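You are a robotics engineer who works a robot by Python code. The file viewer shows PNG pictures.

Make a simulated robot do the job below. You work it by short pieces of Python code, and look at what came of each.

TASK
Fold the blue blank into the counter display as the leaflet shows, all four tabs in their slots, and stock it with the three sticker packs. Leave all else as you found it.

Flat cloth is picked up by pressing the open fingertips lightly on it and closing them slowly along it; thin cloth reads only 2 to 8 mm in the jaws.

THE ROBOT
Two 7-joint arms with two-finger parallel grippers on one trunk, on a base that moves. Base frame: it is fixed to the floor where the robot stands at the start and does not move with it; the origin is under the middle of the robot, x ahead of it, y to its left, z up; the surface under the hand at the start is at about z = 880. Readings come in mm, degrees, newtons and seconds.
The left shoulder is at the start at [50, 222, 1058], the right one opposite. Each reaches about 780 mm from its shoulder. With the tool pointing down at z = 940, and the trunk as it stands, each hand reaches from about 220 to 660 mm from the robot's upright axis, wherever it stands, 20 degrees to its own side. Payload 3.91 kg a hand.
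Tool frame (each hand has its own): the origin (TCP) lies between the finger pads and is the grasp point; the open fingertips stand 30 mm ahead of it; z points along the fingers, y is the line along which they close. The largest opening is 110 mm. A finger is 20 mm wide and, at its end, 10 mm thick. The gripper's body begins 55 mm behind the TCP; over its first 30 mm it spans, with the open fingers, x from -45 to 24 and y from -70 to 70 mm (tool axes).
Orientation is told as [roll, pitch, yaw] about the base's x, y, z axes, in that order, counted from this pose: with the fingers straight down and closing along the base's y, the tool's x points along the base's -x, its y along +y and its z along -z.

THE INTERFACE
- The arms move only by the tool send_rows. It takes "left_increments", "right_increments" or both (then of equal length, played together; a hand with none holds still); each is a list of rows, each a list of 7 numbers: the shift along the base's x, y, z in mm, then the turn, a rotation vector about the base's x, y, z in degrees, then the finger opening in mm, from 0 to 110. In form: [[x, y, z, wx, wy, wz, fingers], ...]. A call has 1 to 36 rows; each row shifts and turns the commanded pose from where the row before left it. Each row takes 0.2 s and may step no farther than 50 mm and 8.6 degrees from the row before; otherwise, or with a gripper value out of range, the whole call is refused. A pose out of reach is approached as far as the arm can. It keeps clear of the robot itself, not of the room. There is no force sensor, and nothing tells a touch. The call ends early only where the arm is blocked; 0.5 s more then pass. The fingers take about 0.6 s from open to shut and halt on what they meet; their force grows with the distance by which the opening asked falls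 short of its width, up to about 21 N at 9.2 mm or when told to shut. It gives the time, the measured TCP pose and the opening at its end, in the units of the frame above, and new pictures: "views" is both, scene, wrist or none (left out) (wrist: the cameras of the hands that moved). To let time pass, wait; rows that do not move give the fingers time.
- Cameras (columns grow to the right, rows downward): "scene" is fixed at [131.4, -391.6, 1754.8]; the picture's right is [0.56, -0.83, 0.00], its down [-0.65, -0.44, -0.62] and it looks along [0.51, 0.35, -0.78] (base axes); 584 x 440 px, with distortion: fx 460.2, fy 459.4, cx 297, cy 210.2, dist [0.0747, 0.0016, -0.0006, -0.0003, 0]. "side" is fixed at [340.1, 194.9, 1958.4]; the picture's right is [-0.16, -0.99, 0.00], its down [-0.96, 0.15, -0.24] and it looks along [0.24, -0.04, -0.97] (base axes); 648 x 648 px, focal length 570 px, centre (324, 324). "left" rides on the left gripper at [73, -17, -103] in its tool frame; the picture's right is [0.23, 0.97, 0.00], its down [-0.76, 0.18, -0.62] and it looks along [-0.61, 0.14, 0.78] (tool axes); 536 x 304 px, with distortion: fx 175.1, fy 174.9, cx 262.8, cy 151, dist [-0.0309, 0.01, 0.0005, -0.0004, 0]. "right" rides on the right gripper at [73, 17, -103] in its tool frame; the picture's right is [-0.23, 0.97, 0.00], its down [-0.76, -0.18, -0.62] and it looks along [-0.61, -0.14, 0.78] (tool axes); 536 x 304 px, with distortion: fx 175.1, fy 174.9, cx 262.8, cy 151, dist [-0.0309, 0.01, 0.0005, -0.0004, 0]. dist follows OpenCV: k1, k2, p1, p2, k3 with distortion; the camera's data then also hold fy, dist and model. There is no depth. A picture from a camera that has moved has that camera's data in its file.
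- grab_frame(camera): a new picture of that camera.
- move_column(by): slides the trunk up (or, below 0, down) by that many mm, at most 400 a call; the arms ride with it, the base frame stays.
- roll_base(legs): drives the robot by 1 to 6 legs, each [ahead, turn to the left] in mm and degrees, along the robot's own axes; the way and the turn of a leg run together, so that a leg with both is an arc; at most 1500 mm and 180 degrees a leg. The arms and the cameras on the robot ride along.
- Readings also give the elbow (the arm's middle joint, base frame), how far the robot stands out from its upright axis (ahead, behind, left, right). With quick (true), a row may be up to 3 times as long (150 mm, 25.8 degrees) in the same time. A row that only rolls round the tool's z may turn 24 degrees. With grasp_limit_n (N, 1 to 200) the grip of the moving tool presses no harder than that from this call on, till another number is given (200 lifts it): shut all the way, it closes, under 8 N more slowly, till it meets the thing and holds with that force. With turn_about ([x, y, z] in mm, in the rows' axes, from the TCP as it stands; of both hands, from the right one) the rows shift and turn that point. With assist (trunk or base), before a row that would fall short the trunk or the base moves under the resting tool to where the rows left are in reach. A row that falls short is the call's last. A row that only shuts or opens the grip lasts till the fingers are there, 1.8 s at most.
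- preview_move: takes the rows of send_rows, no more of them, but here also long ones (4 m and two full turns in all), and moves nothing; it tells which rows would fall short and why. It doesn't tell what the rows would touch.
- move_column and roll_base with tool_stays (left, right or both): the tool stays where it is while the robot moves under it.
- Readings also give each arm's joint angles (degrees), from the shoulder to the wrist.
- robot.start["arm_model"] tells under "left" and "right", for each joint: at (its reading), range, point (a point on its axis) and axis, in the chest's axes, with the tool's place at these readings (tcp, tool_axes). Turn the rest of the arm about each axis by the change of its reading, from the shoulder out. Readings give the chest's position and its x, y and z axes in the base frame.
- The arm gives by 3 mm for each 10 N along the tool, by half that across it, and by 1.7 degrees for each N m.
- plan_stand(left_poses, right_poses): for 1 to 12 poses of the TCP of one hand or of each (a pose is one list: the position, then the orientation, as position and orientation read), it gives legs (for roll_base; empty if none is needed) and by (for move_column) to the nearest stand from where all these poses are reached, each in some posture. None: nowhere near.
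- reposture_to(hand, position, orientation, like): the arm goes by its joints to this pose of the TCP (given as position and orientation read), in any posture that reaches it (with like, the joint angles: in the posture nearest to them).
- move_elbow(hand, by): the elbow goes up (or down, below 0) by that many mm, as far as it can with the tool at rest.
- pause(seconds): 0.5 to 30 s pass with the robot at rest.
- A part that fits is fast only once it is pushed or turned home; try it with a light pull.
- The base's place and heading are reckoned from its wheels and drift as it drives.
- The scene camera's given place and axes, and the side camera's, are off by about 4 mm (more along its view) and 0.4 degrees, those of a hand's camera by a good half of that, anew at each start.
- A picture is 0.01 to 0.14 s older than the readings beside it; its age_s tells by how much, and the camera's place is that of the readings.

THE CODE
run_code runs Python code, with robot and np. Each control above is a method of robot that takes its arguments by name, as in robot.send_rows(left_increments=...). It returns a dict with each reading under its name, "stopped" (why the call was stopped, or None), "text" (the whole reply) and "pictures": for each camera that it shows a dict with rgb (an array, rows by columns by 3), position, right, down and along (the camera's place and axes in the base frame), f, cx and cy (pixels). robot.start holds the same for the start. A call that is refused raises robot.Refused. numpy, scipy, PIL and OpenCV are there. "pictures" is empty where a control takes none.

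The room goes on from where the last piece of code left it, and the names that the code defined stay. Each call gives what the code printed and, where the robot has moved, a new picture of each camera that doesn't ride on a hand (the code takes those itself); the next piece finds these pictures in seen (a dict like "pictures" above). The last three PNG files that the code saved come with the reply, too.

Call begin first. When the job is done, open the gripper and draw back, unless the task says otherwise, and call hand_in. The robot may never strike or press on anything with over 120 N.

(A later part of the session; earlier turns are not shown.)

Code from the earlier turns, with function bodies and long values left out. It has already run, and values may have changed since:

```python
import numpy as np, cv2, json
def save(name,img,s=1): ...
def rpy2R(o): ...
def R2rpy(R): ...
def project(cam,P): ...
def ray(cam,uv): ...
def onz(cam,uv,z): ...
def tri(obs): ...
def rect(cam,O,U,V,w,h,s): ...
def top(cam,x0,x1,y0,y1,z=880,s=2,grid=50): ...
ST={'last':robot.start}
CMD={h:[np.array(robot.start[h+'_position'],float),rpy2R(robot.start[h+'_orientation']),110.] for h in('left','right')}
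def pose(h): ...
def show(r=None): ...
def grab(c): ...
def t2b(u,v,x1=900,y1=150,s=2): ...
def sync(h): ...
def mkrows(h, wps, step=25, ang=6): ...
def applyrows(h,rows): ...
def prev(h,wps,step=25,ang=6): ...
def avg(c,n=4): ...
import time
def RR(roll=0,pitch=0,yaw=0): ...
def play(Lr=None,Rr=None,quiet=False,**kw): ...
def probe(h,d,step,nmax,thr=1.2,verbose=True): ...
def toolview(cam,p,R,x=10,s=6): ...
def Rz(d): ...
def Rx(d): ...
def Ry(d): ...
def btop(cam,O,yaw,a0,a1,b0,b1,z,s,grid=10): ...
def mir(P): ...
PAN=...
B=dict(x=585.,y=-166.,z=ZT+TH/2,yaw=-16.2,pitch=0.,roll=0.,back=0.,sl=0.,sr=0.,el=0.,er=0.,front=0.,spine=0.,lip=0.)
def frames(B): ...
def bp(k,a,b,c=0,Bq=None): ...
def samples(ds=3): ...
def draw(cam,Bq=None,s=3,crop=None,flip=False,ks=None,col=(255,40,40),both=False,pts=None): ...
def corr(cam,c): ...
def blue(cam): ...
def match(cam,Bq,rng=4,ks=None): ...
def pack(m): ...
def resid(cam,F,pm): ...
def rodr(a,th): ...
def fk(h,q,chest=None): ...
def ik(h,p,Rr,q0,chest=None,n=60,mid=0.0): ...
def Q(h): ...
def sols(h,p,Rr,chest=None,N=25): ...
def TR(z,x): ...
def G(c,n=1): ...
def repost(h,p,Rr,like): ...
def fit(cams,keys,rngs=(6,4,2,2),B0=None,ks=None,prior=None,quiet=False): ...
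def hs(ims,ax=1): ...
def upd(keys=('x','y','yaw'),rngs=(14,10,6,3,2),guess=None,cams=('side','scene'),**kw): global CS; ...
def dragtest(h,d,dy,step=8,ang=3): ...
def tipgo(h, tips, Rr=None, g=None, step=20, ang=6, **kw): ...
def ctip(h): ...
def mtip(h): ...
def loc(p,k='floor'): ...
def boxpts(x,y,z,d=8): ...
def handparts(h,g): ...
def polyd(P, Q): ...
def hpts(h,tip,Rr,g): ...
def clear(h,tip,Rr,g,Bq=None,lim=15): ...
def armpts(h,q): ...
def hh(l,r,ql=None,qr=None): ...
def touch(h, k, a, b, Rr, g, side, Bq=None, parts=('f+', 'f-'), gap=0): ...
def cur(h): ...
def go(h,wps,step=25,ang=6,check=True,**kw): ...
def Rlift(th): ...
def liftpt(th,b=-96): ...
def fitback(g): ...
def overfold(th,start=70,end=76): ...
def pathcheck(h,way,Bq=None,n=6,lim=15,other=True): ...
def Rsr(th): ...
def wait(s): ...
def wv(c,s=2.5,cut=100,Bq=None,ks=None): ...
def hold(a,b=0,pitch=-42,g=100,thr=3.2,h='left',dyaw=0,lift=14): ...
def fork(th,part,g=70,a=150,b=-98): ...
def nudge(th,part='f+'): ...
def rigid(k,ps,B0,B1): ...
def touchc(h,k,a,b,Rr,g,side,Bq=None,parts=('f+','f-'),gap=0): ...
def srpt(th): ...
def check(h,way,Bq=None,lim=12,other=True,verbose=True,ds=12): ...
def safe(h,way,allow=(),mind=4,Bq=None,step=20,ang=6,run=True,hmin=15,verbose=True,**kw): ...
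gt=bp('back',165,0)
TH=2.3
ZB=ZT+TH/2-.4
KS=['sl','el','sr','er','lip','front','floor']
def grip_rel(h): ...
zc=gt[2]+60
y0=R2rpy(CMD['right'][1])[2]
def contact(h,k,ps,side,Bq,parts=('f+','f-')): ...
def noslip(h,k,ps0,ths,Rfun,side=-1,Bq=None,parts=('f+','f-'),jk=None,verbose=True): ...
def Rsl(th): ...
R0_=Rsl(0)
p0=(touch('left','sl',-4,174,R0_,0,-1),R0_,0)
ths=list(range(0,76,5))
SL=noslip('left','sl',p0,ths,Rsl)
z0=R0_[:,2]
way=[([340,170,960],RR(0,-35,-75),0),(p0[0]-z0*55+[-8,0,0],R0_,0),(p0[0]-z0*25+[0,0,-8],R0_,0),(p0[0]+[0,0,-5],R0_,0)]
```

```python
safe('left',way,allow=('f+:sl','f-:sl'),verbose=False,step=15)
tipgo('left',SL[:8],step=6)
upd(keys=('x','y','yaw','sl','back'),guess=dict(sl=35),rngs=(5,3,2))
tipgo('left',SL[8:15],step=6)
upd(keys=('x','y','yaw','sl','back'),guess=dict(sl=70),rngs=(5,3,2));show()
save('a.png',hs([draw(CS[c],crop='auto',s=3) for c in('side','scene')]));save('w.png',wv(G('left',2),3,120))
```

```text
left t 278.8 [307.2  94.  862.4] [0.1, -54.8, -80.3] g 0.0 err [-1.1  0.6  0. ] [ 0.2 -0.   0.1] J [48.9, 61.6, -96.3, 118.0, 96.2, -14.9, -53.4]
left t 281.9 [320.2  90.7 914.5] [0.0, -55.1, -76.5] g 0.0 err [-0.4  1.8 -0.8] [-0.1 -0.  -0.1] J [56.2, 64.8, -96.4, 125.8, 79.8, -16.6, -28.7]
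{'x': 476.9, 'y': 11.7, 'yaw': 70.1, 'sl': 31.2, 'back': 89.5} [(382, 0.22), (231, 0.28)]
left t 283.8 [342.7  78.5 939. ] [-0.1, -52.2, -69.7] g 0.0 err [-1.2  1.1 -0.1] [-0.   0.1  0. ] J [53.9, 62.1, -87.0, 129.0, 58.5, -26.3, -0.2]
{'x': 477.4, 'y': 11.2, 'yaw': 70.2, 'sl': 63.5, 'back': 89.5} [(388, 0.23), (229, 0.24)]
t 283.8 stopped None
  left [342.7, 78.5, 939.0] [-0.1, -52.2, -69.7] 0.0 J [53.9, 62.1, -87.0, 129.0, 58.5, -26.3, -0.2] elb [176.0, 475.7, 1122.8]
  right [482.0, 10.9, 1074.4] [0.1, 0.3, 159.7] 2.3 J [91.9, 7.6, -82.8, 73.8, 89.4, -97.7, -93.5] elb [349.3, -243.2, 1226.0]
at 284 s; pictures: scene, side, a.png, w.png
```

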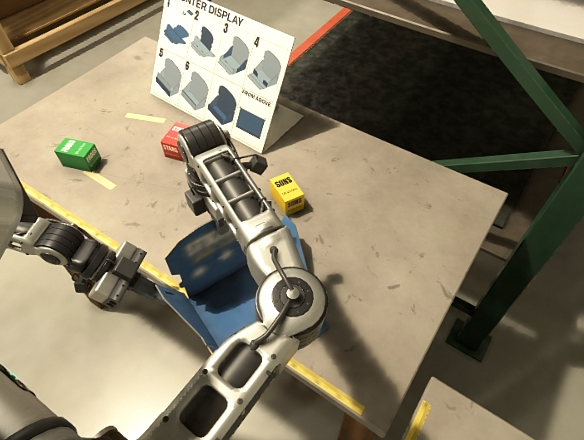

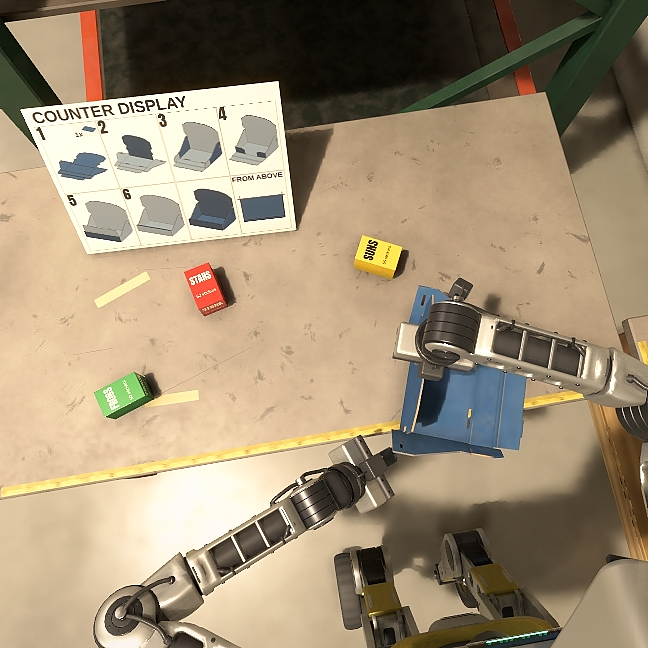

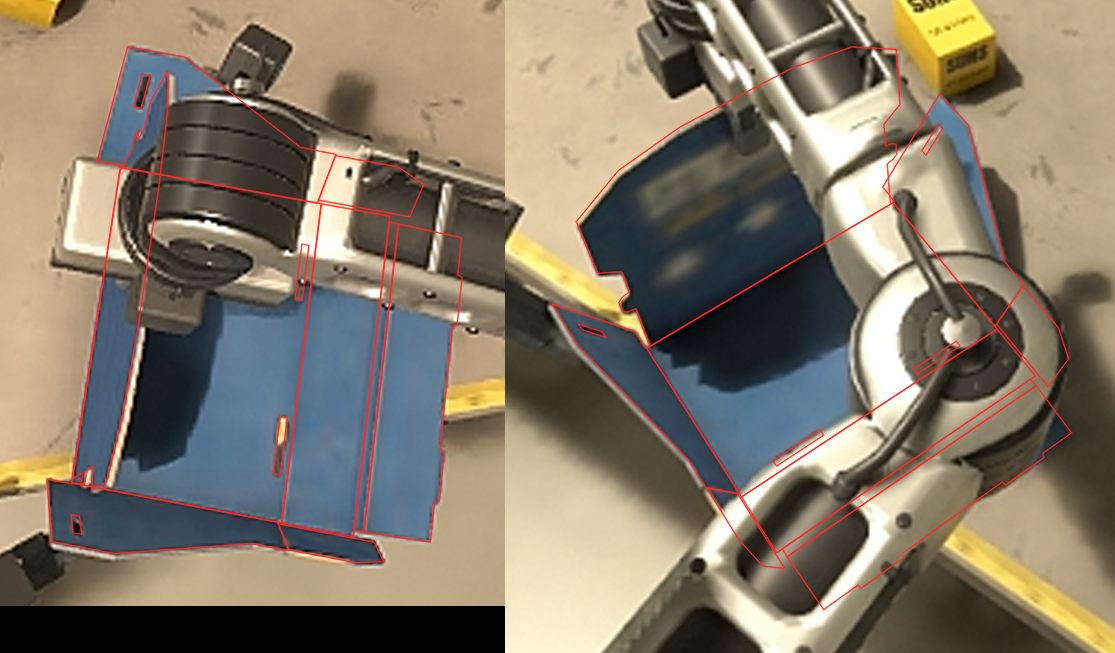

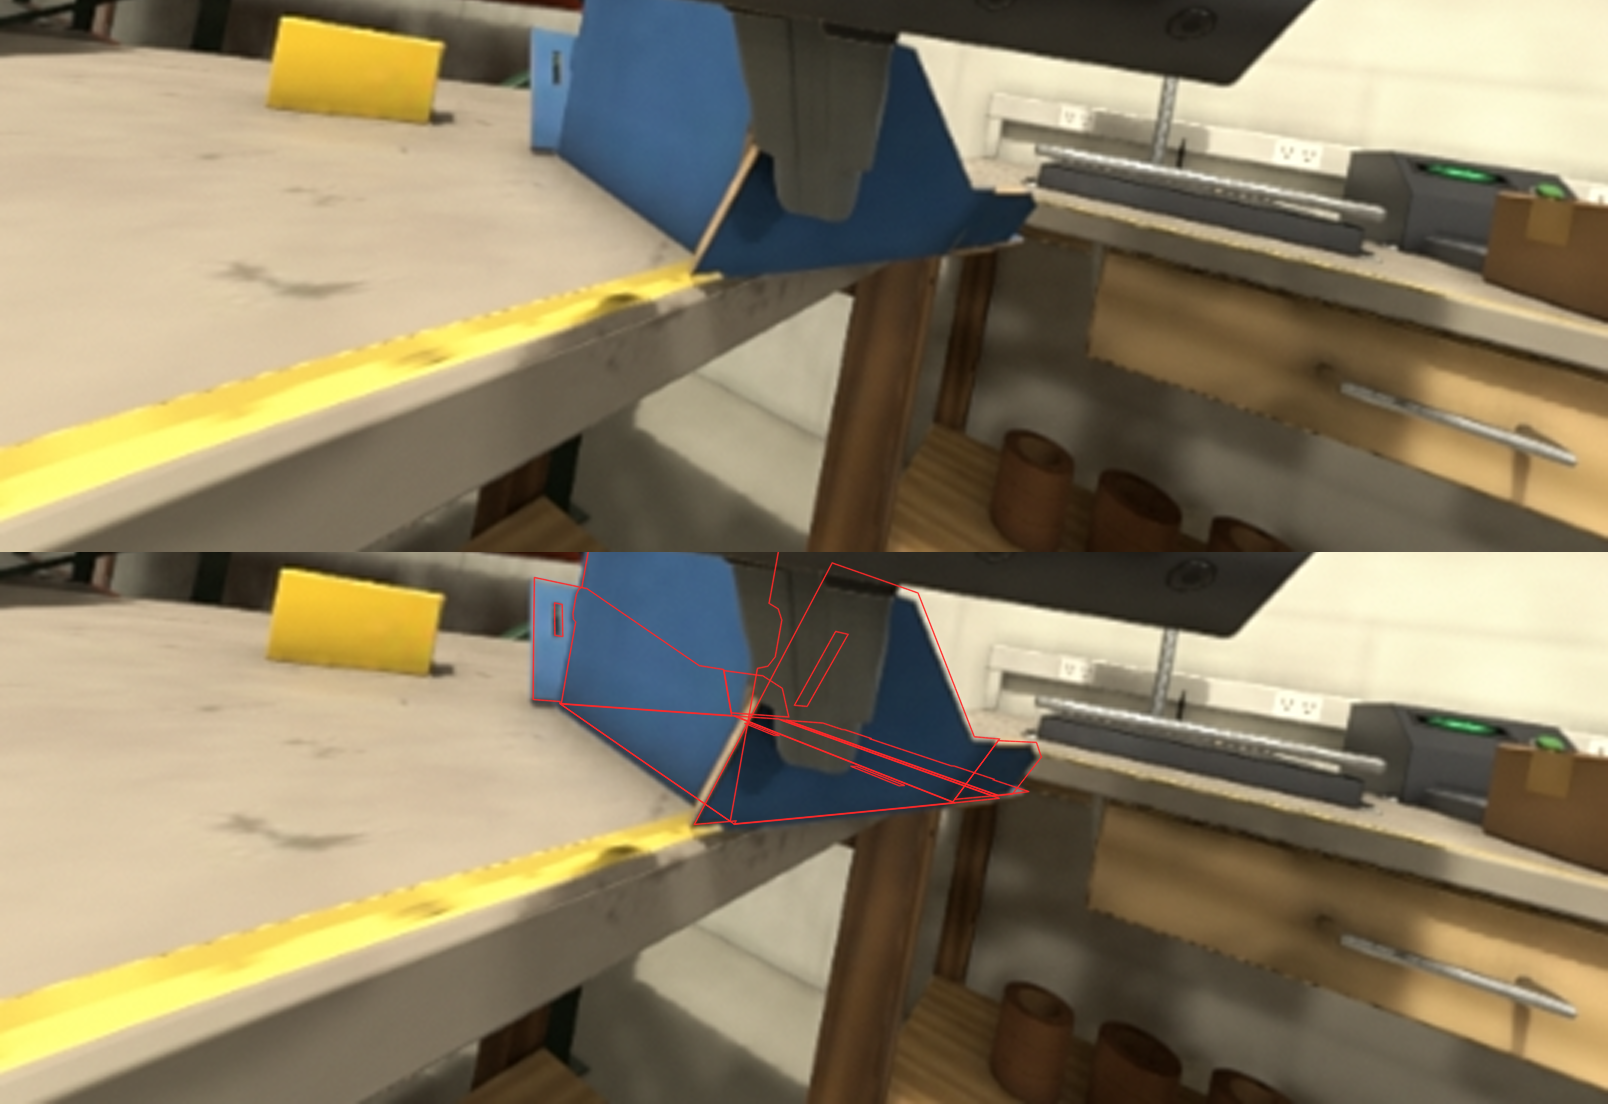

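```python
OFF=5.0
def slpt(th,a=-22,b=164,rel=-128,pitch=-52,off=OFF):
    Rr=RR(0,pitch,B['yaw']+rel);Bq={**B,'sl':th};t=touchc('left','sl',a,b,Rr,0,-1,Bq);return (t,Rr,0)
print(np.round(loc(contact('left','sl',cur('left'),-1,{**B,'sl':70})[0],'sl')))
for th in(66,72,80,86,90,96): print(th,np.round(slpt(th)[0]),clear('left',*slpt(th),{**B,'sl':th}))
n=frames(B)['floor'][0][:,1]
way=[(ctip('left')+n*8+[0,0,-3],CMD['left'][1],0),slpt(62)]+[slpt(th) for th in(68,74,80,85)]
safe('left',way,allow=('f+:sl','f-:sl'),Bq={**B,'sl':90},step=5)
upd(keys=('x','y','yaw','sl','back'),guess=dict(sl=79),rngs=(5,3,2))
save('a.png',hs([draw(CS[c],crop='auto',s=4) for c in('side','scene')]));save('w.png',wv(G('left',3),3.5,120))
```

```text
[  1. 153.   4.]
66 [338.  34. 930.] {'f+:sl': 0.2, 'f-:sl': 5.8}
72 [343.  32. 932.] {'f+:sl': 0.1, 'f-:sl': 6.0}
80 [351.  29. 935.] {'f+:sl': 0.1, 'f-:sl': 6.2}
86 [357.  27. 935.] {'f+:sl': 0.1, 'f-:sl': 6.3}
90 [361.  25. 936.] {'f+:back': 14.0, 'f+:sl': 0.2, 'f-:sl': 6.3}
96 [367.  23. 935.] {'f+:back': 10.0, 'f+:sl': 0.1, 'f-:sl': 6.3}
  left 0 [345.  58. 918.] {} ik 0.0 mg 14 hh 125 [51, 63, -85, 130, 57, -27, 0]
  left 1 [334.  35. 928.] {} ik 0.0 mg 6 hh 131 [37, 56, -75, 138, 26, -43, 30]
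  left 2 [339.  33. 931.] {} ik 0.0 mg 6 hh 128 [38, 55, -74, 137, 28, -43, 29]
  left 3 [345.  31. 933.] {} ik 0.0 mg 7 hh 122 [39, 55, -73, 137, 29, -44, 28]
  left 4 [351.  29. 935.] {'f+:sl': 10.9} ik 0.0 mg 8 hh 116 [39, 54, -73, 136, 31, -44, 28]
  left 5 [356.  27. 935.] {'f+:sl': 5.5, 'f-:sl': 11.7} ik 0.0 mg 9 hh 111 [40, 53, -72, 135, 32, -44, 27]
left t 287.4 [342.2  46.9 953.6] [-0.1, -51.8, -58.2] g 0.0 err [-1.3 -0.2 -0.2] [ 0.1  0.2 -0.5] J [42.2, 54.1, -75.1, 135.0, 31.9, -42.8, 28.0]
{'x': 476.0, 'y': 9.2, 'yaw': 71.0, 'sl': 81.8, 'back': 88.9} [(390, 0.27), (215, 0.29)]
at 287 s; pictures: scene, side, a.png, w.png
```

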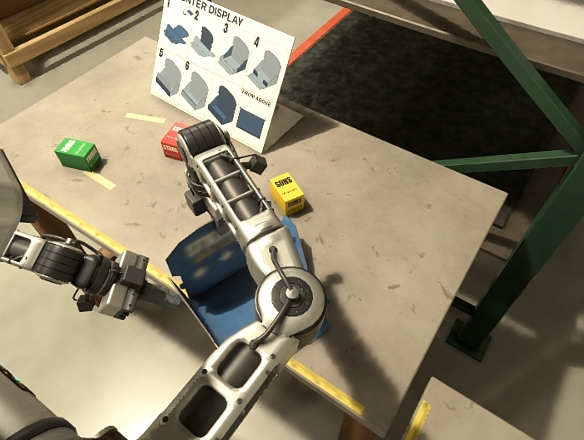

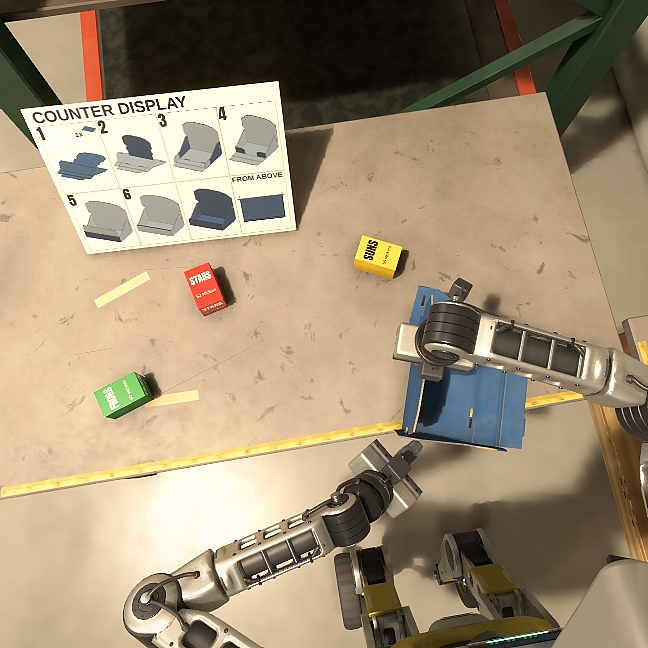

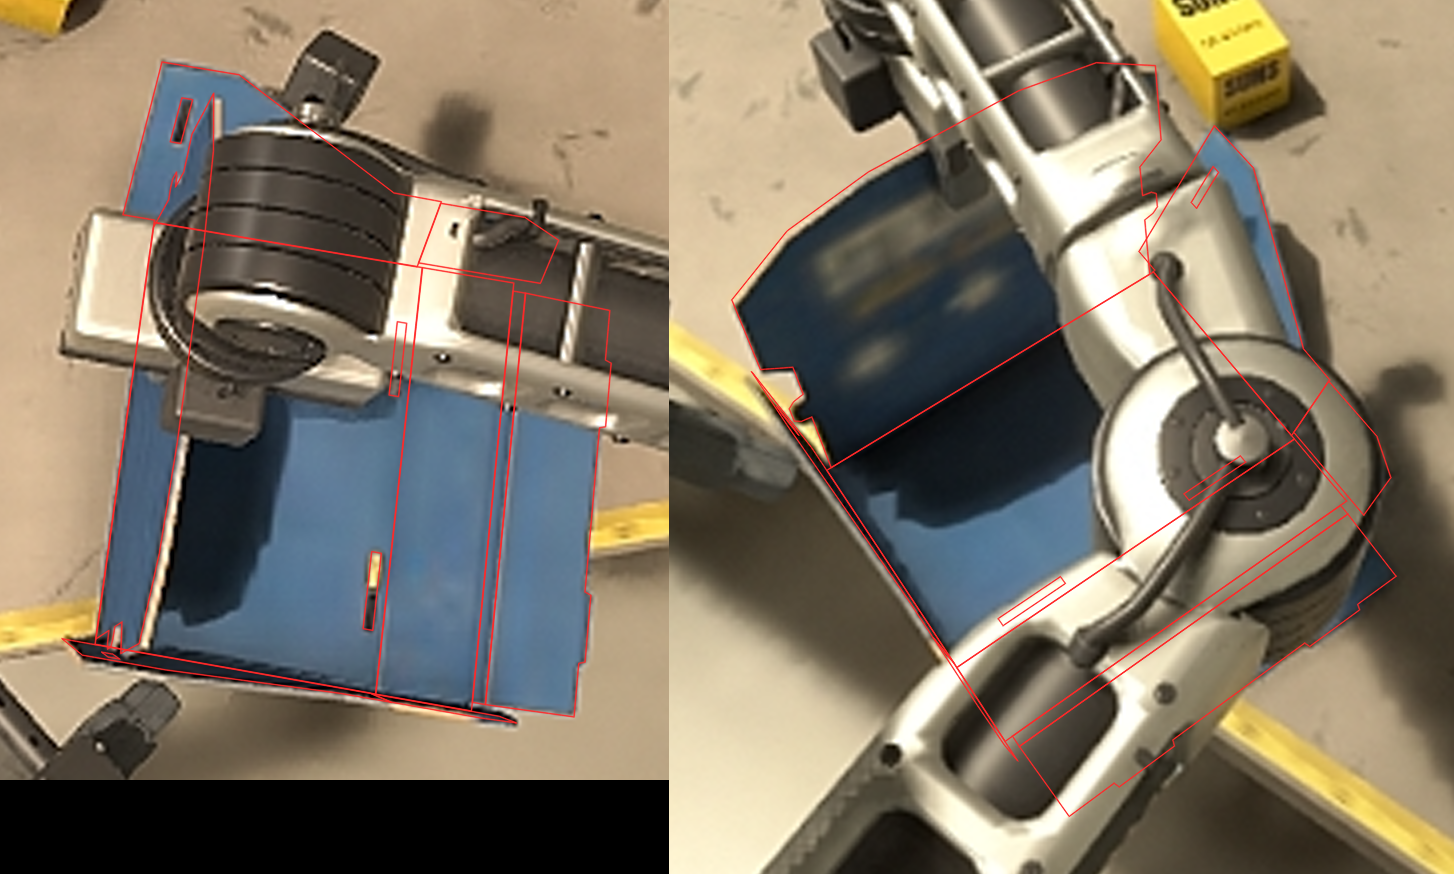

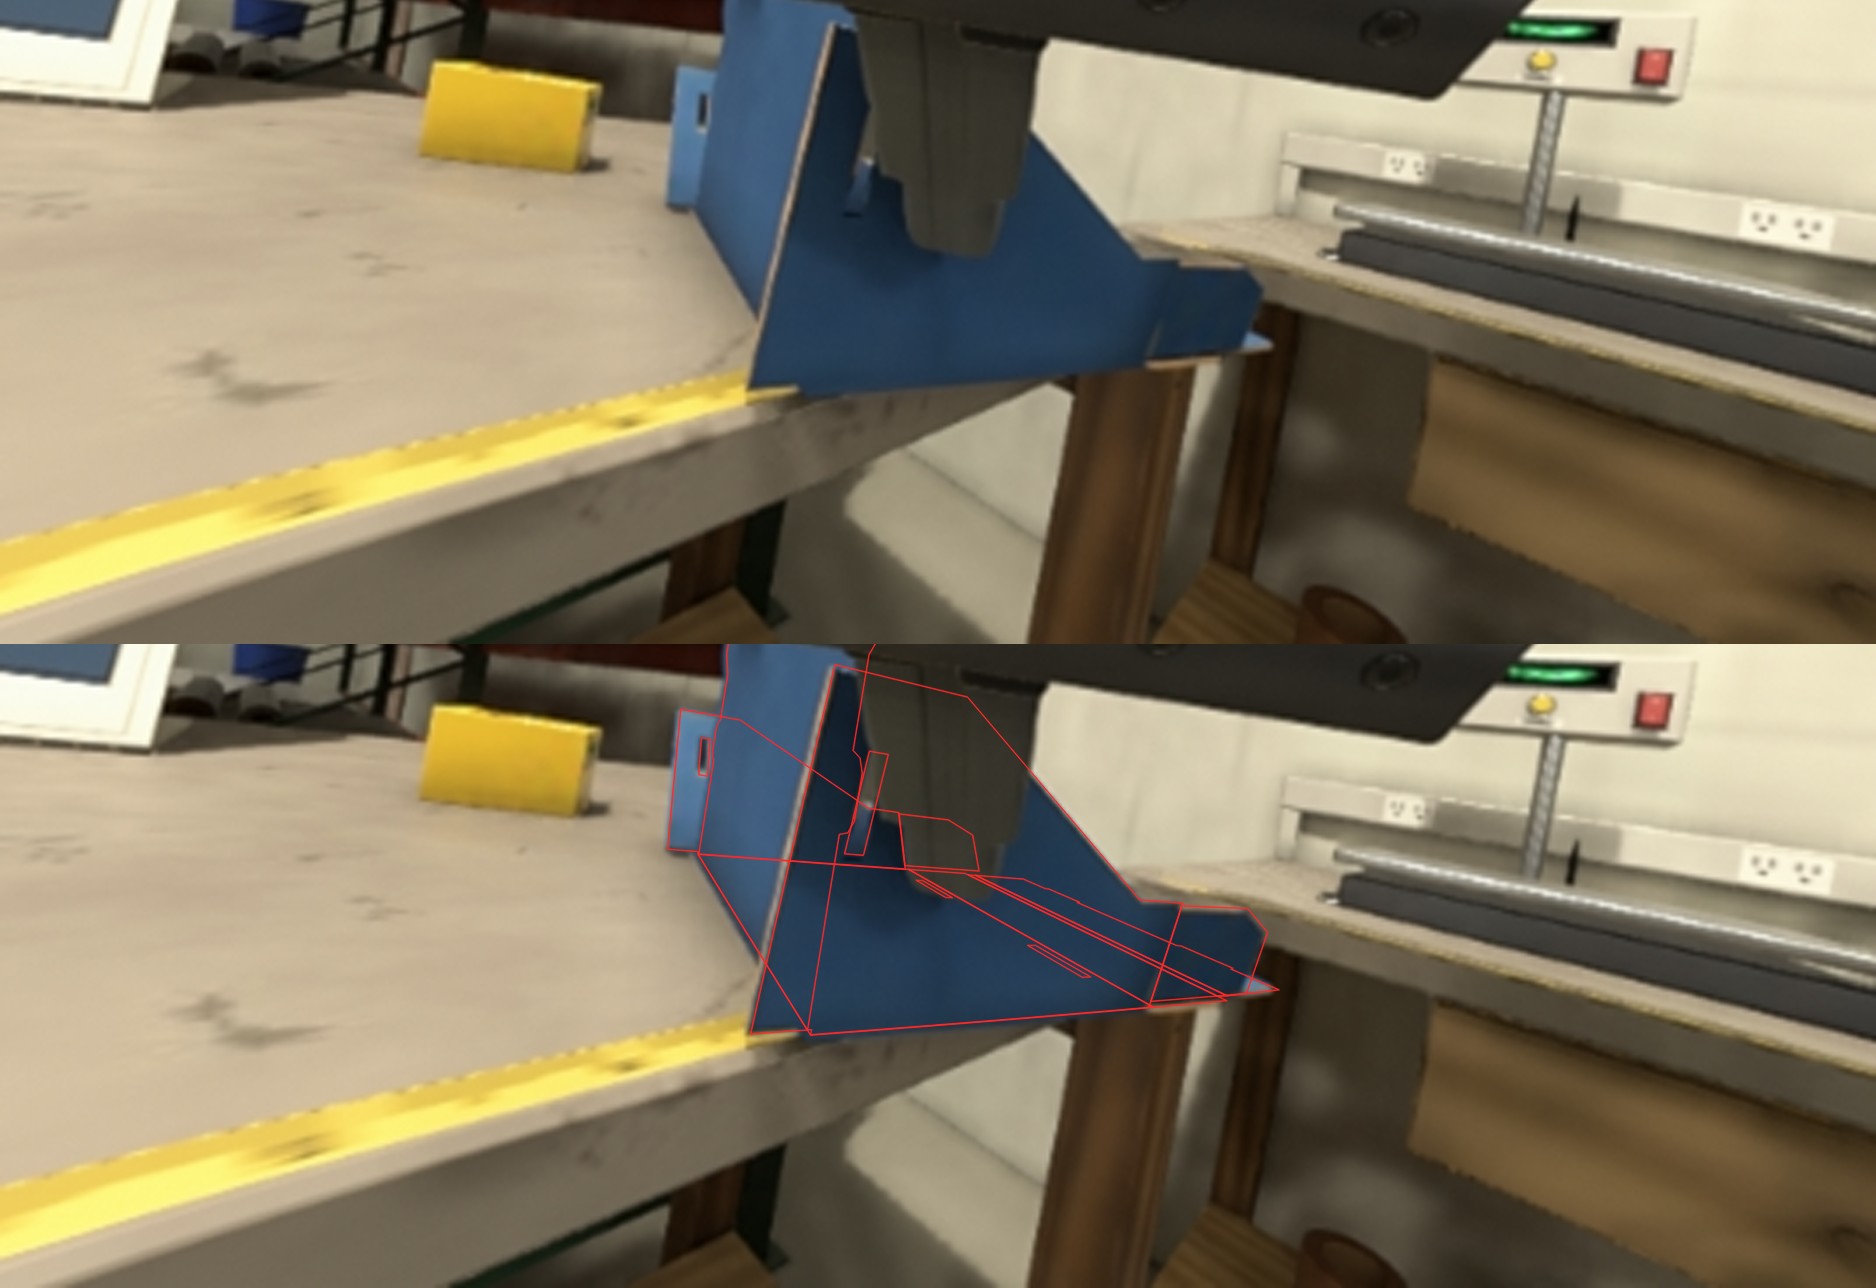

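```python
ims=[]
def zoom(c,P,r=45,s=6,flip=True):
    u=project(c,P)[0][0];x,y=int(u[0]),int(u[1]);I=np.pad(c['rgb'],((r,r),(r,r),(0,0)))[y:y+2*r,x:x+2*r]
    I=cv2.resize(I,None,fx=s,fy=s,interpolation=cv2.INTER_CUBIC);return I[::-1,::-1] if flip else I
def bright(I,g=.7): return (255*(I/255.)**g).astype(np.uint8)
n=frames(B)['floor'][0][:,1];tS=ctip('left')
for k in(2.5,5,7.5,10):
    tipgo('left',[tS-n*k],quiet=True)
    w=G('left',3);upd(keys=('x','y','yaw','sl','back'),guess=dict(sl=B['sl']+1.5),rngs=(3,2,2))
    print(k,np.round(mtip('left')-ctip('left'),1),np.round(mtip('right')-ctip('right'),1),ST['last']['right_orientation'])
    ims.append(hs([bright(zoom(w,bp('sl',0,165),40,5)),zoom(CS['scene'],bp('sl',0,165),25,8,False)],0))
save('w.png',hs(ims))
```

```text
{'x': 476.3, 'y': 9.3, 'yaw': 71.1, 'sl': 83.4, 'back': 88.9} [(392, 0.22), (216, 0.29)]
2.5 [-2.1  1.5 -0.4] [ 1.1 -1.   1.6] [0.5, 0.5, 160.1]
{'x': 477.3, 'y': 9.3, 'yaw': 71.4, 'sl': 86.4, 'back': 89.0} [(400, 0.27), (209, 1.0)]
5 [-1.2  1.  -1.2] [ 1.1 -1.   1.6] [0.5, 0.5, 160.0]
{'x': 479.4, 'y': 8.6, 'yaw': 71.4, 'sl': 91.5, 'back': 89.0} [(394, 0.37), (222, 1.44)]
7.5 [-2.   1.  -0.1] [ 1.2 -1.   1.6] [0.5, 0.5, 160.0]
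{'x': 475.9, 'y': 9.4, 'yaw': 70.7, 'sl': 96.2, 'back': 89.0} [(313, 0.17), (180, 0.44)]
10 [-1.7  1.7 -1.1] [ 1.2 -1.   1.6] [0.5, 0.5, 160.0]
at 290 s; pictures: scene, side, w.png
```

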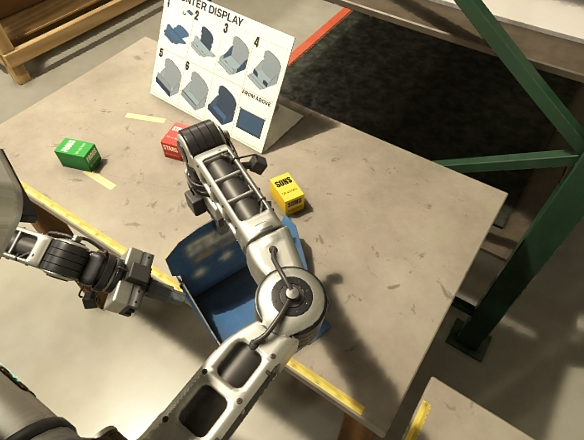

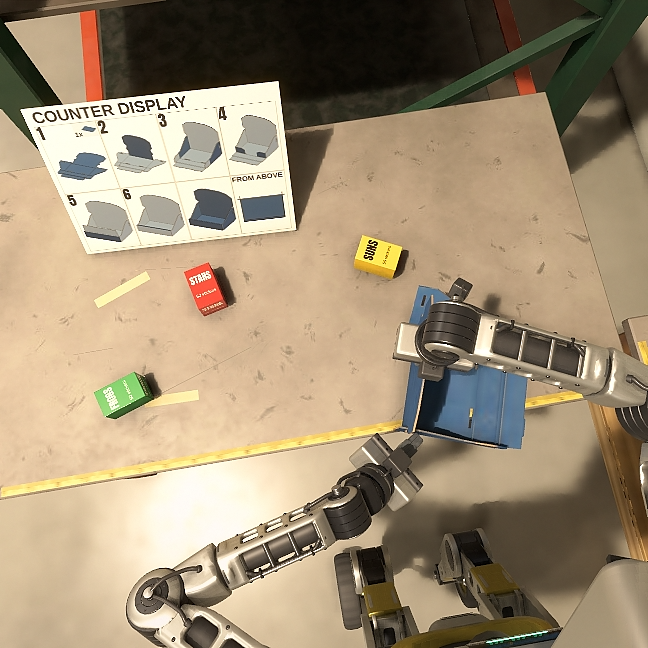

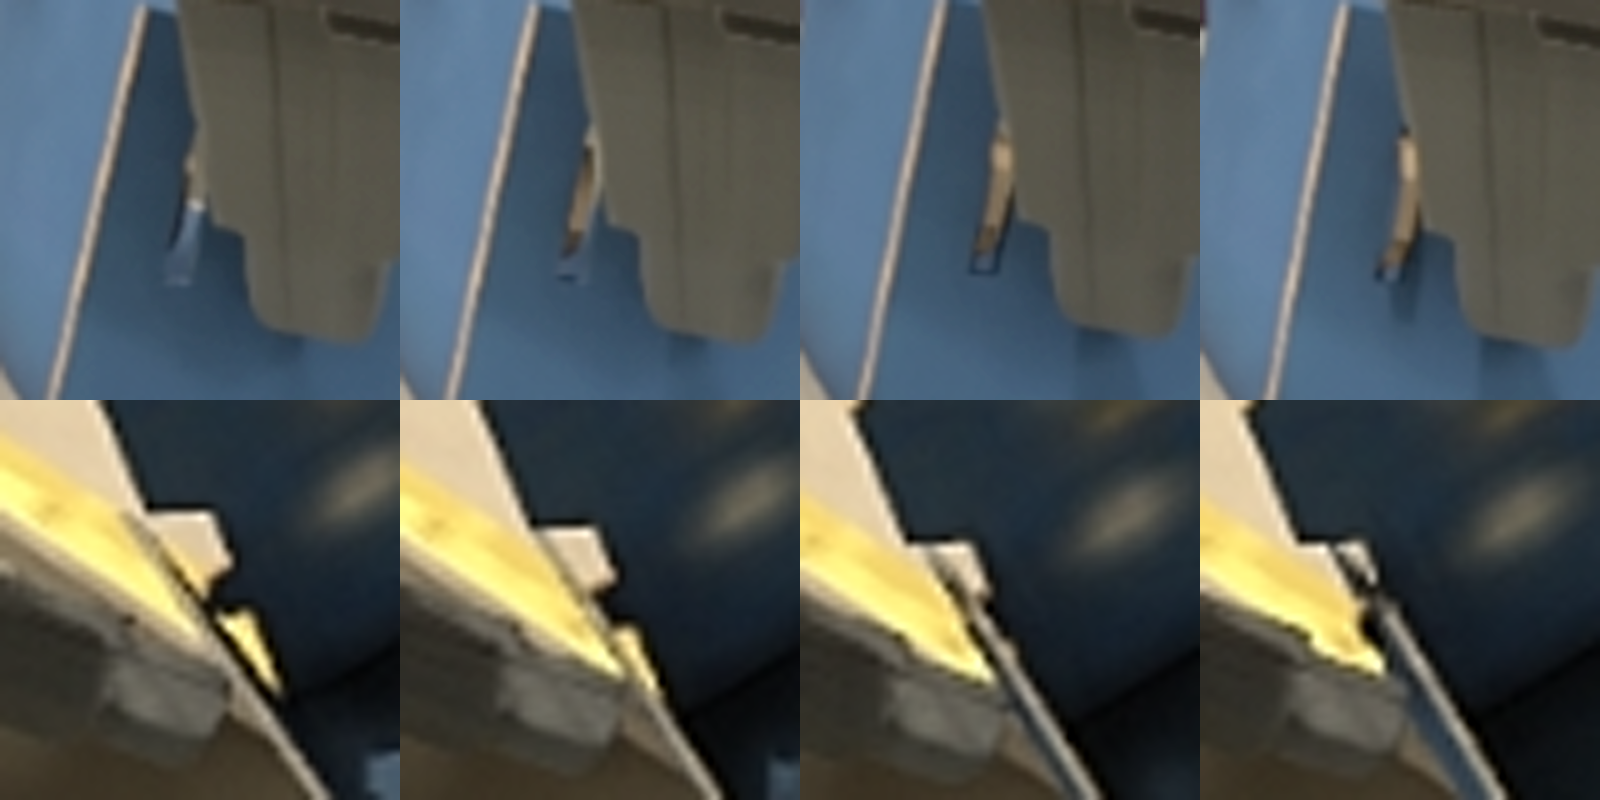

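```python
ims=[];B.update(x=476.2,y=9.3,yaw=71.0,sl=90,back=89.5)
for k in(12,13.5,8,2,-8):
    tipgo('left',[tS-n*k],quiet=True,step=3)
    w=G('left',3);C=G('scene')
    print(k,np.round(mtip('left')-ctip('left'),1),np.round(mtip('right')-ctip('right'),1),ST['last']['right_orientation'])
    ims.append(hs([bright(zoom(w,bp('sl',0,165),40,4)),zoom(C,bp('sl',0,165),20,8,False)],0))
save('w.png',hs(ims));save('w2.png',wv(w,3,120))
```

```text
12 [-2.5  1.5 -0.7] [ 1.3 -1.   1.6] [0.5, 0.5, 160.0]
13.5 [-3.6  1.9 -0.7] [ 1.4 -1.   1.6] [0.5, 0.5, 160.0]
8 [-0.4  1.2 -0.7] [ 1.5 -1.1  1.6] [0.5, 0.5, 160.0]
2 [-1.9 -0.1 -0.9] [ 1.5 -1.1  1.6] [0.5, 0.5, 160.0]
-8 [-1.5  0.2  0.2] [ 1.3 -0.9  1.6] [0.3, 0.4, 159.9]
at 293 s; pictures: scene, side, w.png, w2.png
```

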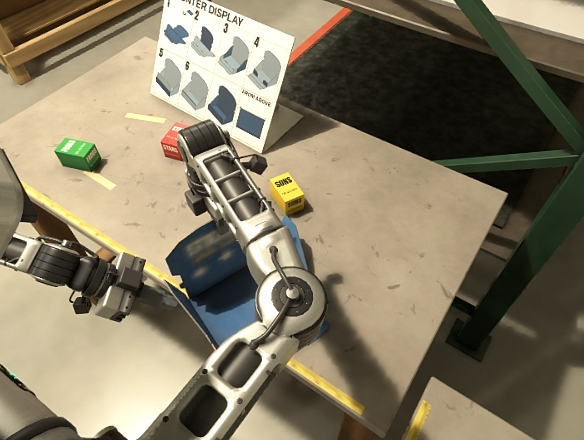

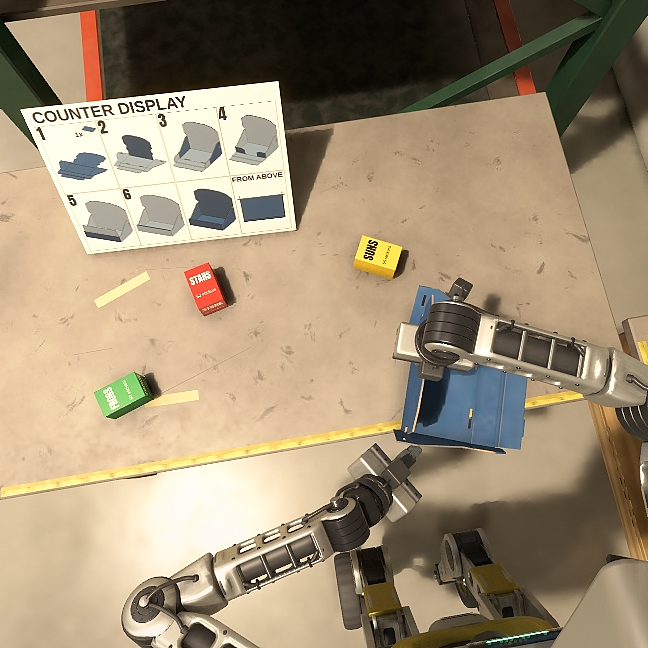

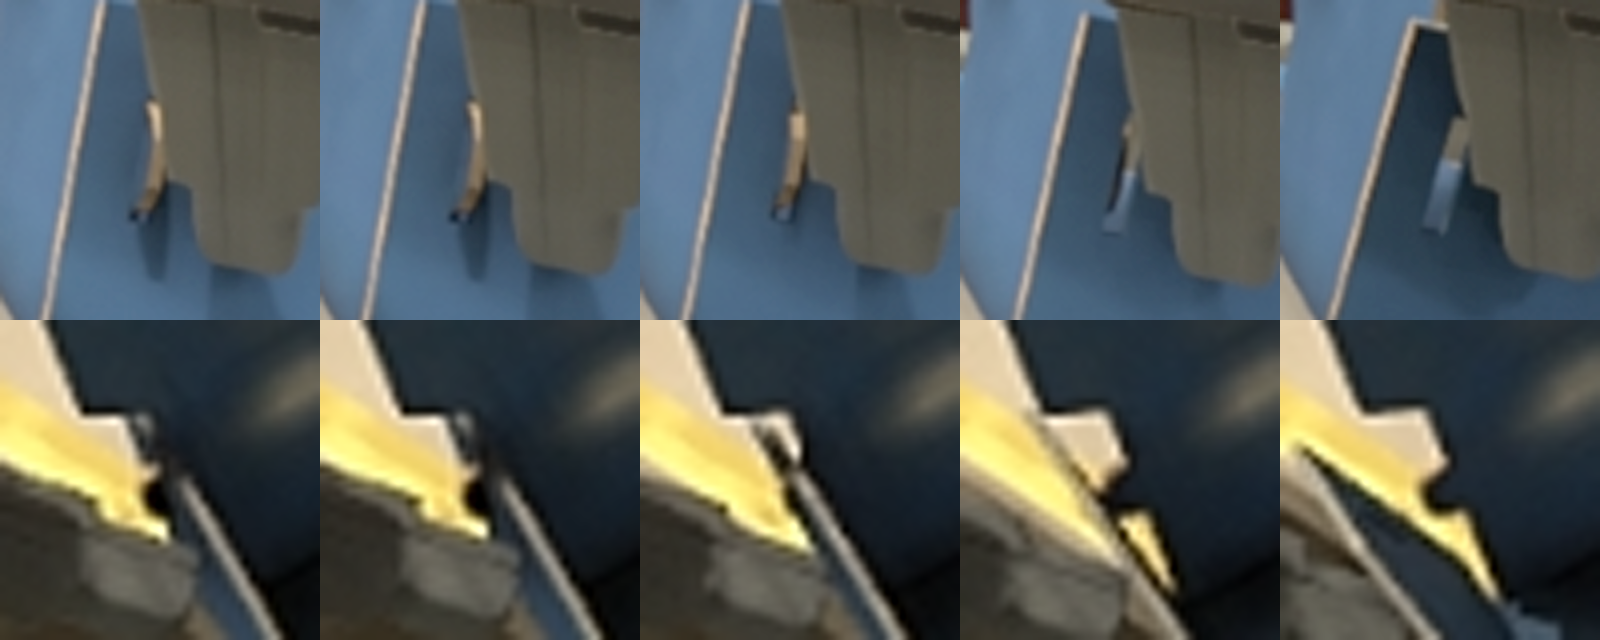

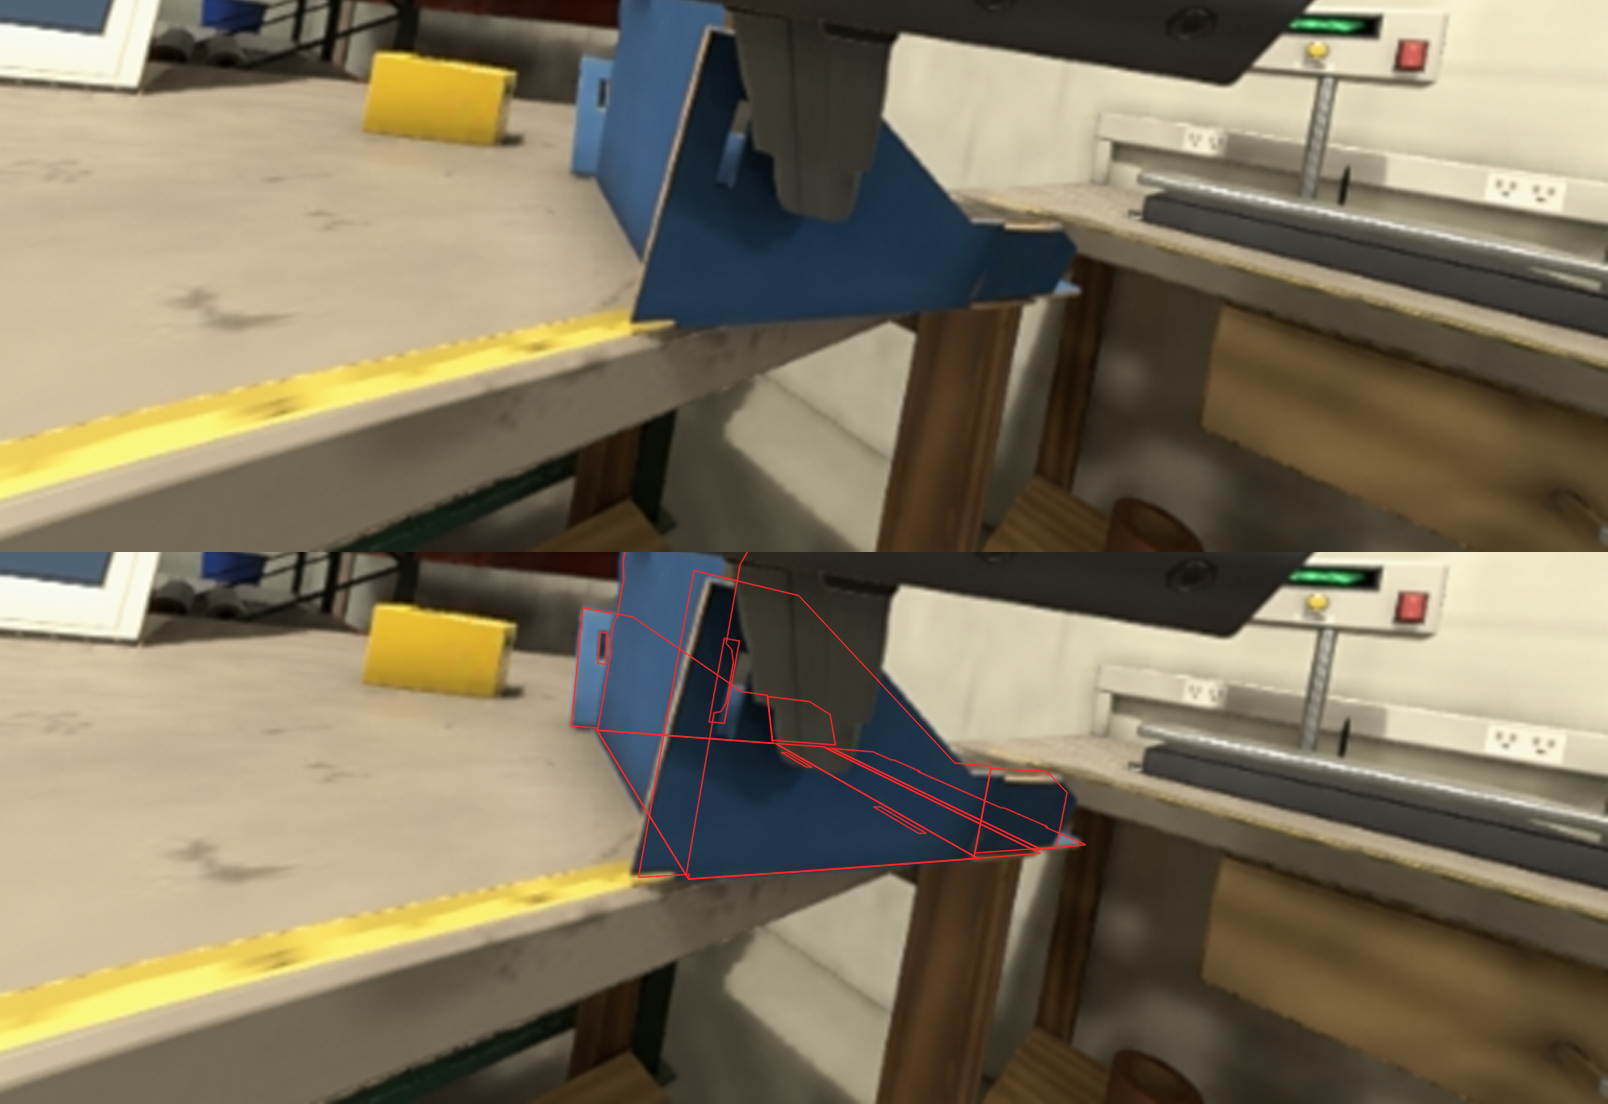

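```python
def restsl(g=58):
    tipgo('left',[tS,slpt(70)[0],slpt(55)[0]+n*6,slpt(45)[0]+n*16],quiet=True,step=6)
    upd(keys=('sl',),guess=dict(sl=g),rngs=(10,6,3,2),ks=['sl','el'])
def homesl(k=13):
    tipgo('left',[slpt(55)[0]+n*3,slpt(70)[0],tS,tS-n*6,tS-n*k],quiet=True,step=5)
    print('err',np.round(mtip('left')-ctip('left'),1))
tipgo('left',[slpt(70)[0],slpt(55)[0]+n*6,slpt(45)[0]+n*16],quiet=True,step=6)
upd(keys=('sl',),guess=dict(sl=58),rngs=(10,6,3,2),ks=['sl','el']);print(clear('left',*cur('left')))
homesl(14.5);w=G('left',2);wait(30);wait(30)
restsl();print(clear('left',*cur('left')))
save('w.png',bright(zoom(w,bp('sl',0,165,Bq={**B,'sl':90}),60,5)));save('a.png',hs([draw(CS[c],crop='auto',s=3) for c in('side','scene')]))
```

```text
{'sl': 62.5} [(110, 0.31), (86, 0.3)]
{}
err [-3.8  1.4 -0.7]
{'sl': 69.8} [(106, 0.4), (84, 0.46)]
{}
at 364 s; pictures: scene, side, w.png, a.png
```

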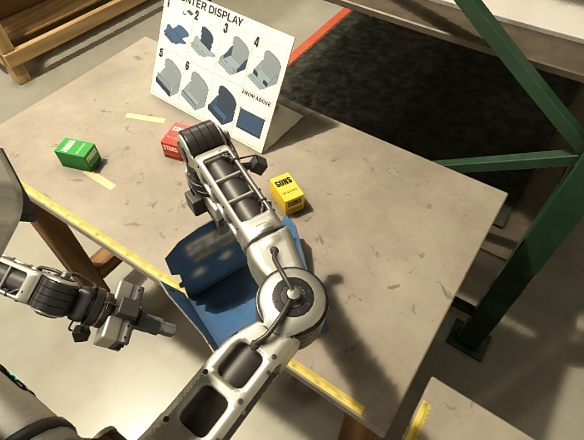

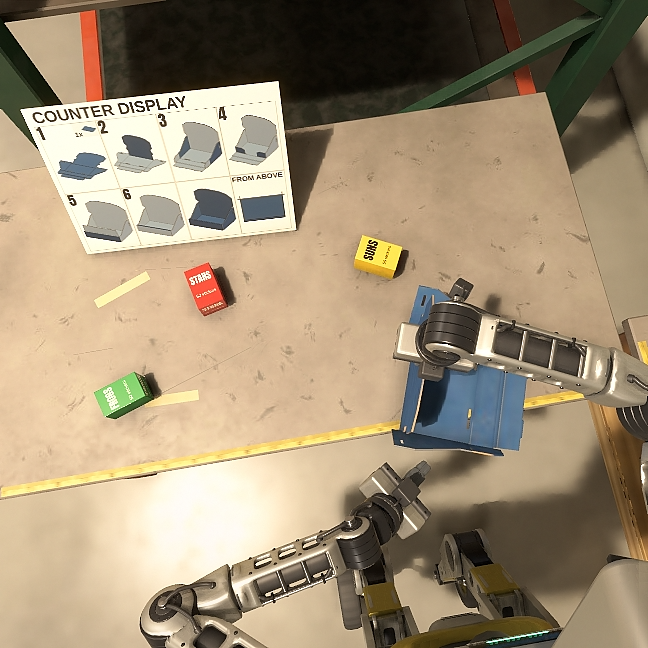

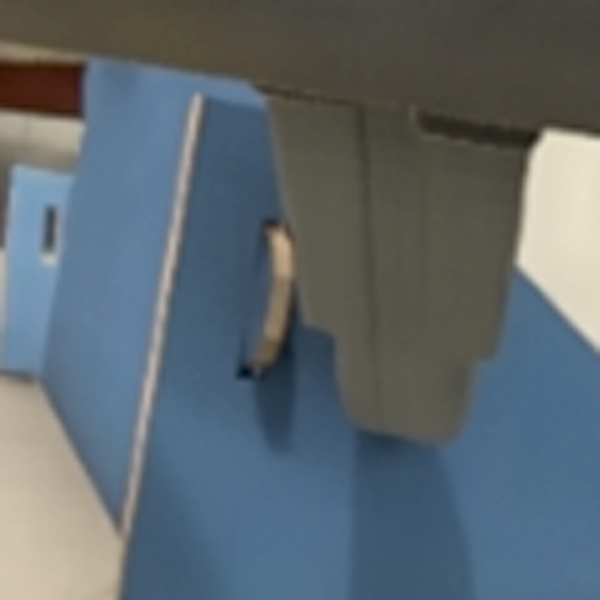

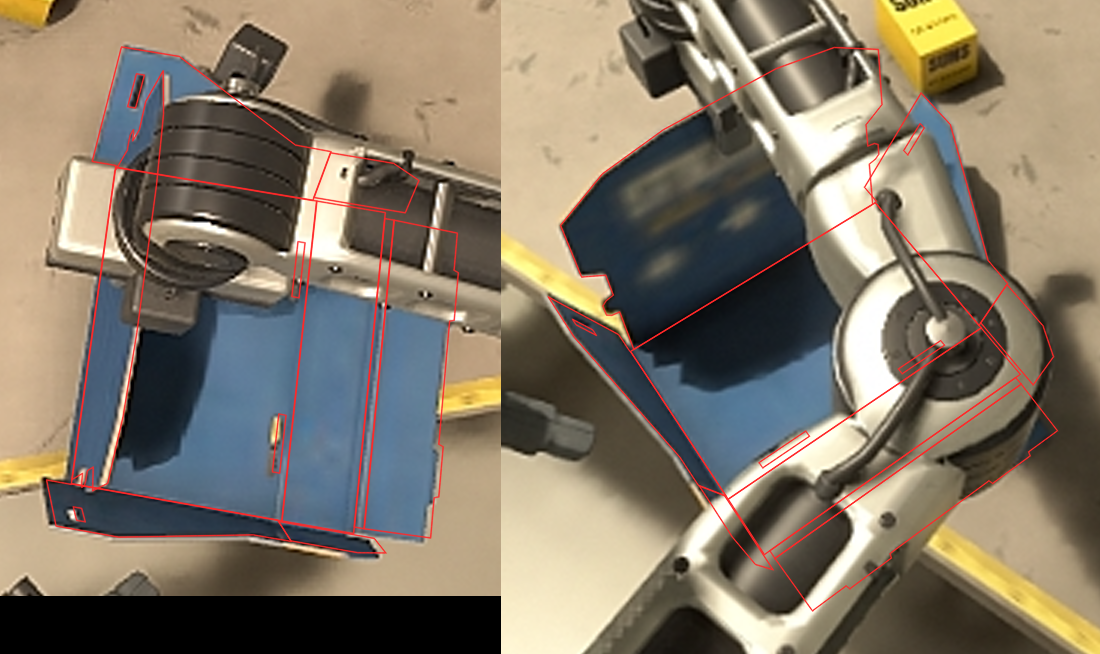

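```python
T0=time.time()
def restsl(g=68):
    tipgo('left',[tS,slpt(70)[0],slpt(58)[0]+n*6],quiet=True,step=8)
    upd(keys=('x','y','yaw','sl'),guess=dict(sl=g),rngs=(8,5,3,2),ks=['sl','el','lip','floor','front','sr'])
def homesl(k=13):
    tipgo('left',[slpt(70)[0],tS,tS-n*6,tS-n*k],quiet=True,step=6)
    print('err',np.round(mtip('left')-ctip('left'),1))
upd(keys=('x','y','yaw','sl'),rngs=(4,3,2),ks=['sl','el','lip','floor','front','sr'])
wait(20);upd(keys=('x','y','yaw','sl'),rngs=(4,3,2),ks=['sl','el','lip','floor','front','sr'])
for i in range(3):
    homesl(13.5);restsl()
print(time.time()-T0,ST['last']['t'])
```

```text
{'x': 477.1, 'y': 11.0, 'yaw': 70.0, 'sl': 70.1} [(266, 0.28), (140, 0.18)]
{'x': 476.5, 'y': 11.6, 'yaw': 69.9, 'sl': 70.1} [(268, 0.29), (139, 0.16)]
err [-5.1  0.7 -0.3]
{'x': 476.6, 'y': 11.6, 'yaw': 69.9, 'sl': 70.1} [(270, 0.28), (144, 0.18)]
err [-5.3  0.8  0.1]
{'x': 476.9, 'y': 11.6, 'yaw': 70.0, 'sl': 70.1} [(267, 0.29), (140, 0.17)]
err [-4.5  1.6 -0.7]
{'x': 477.1, 'y': 11.6, 'yaw': 70.0, 'sl': 70.0} [(267, 0.3), (141, 0.18)]
85.64928674697876 398.4
at 398 s; pictures: scene, side
```

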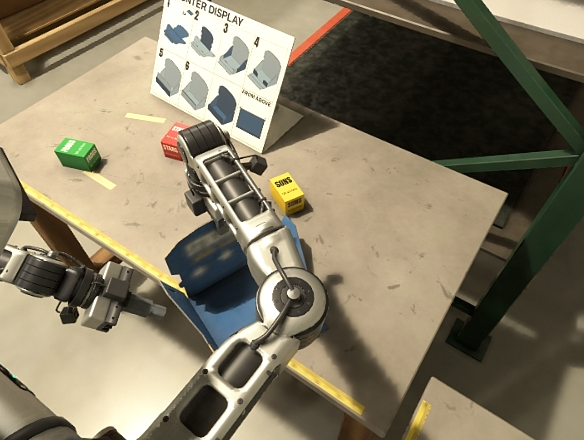

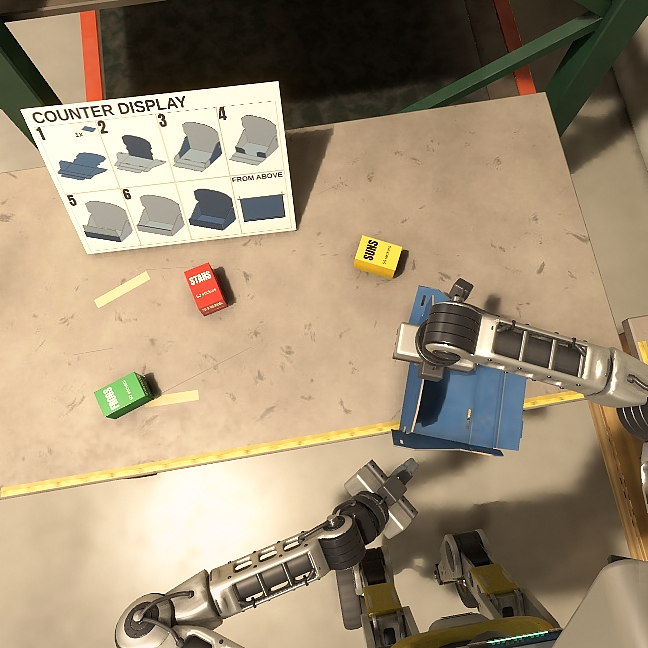

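```python
T0=time.time()
homesl(13);
for i in range(4): wait(30)
restsl(74);print(time.time()-T0)
```

```text
err [-3.4  1.8 -0. ]
{'x': 477.5, 'y': 11.5, 'yaw': 70.1, 'sl': 70.0} [(267, 0.28), (140, 0.15)]
200.4178740978241
at 523 s; pictures: scene, side
```

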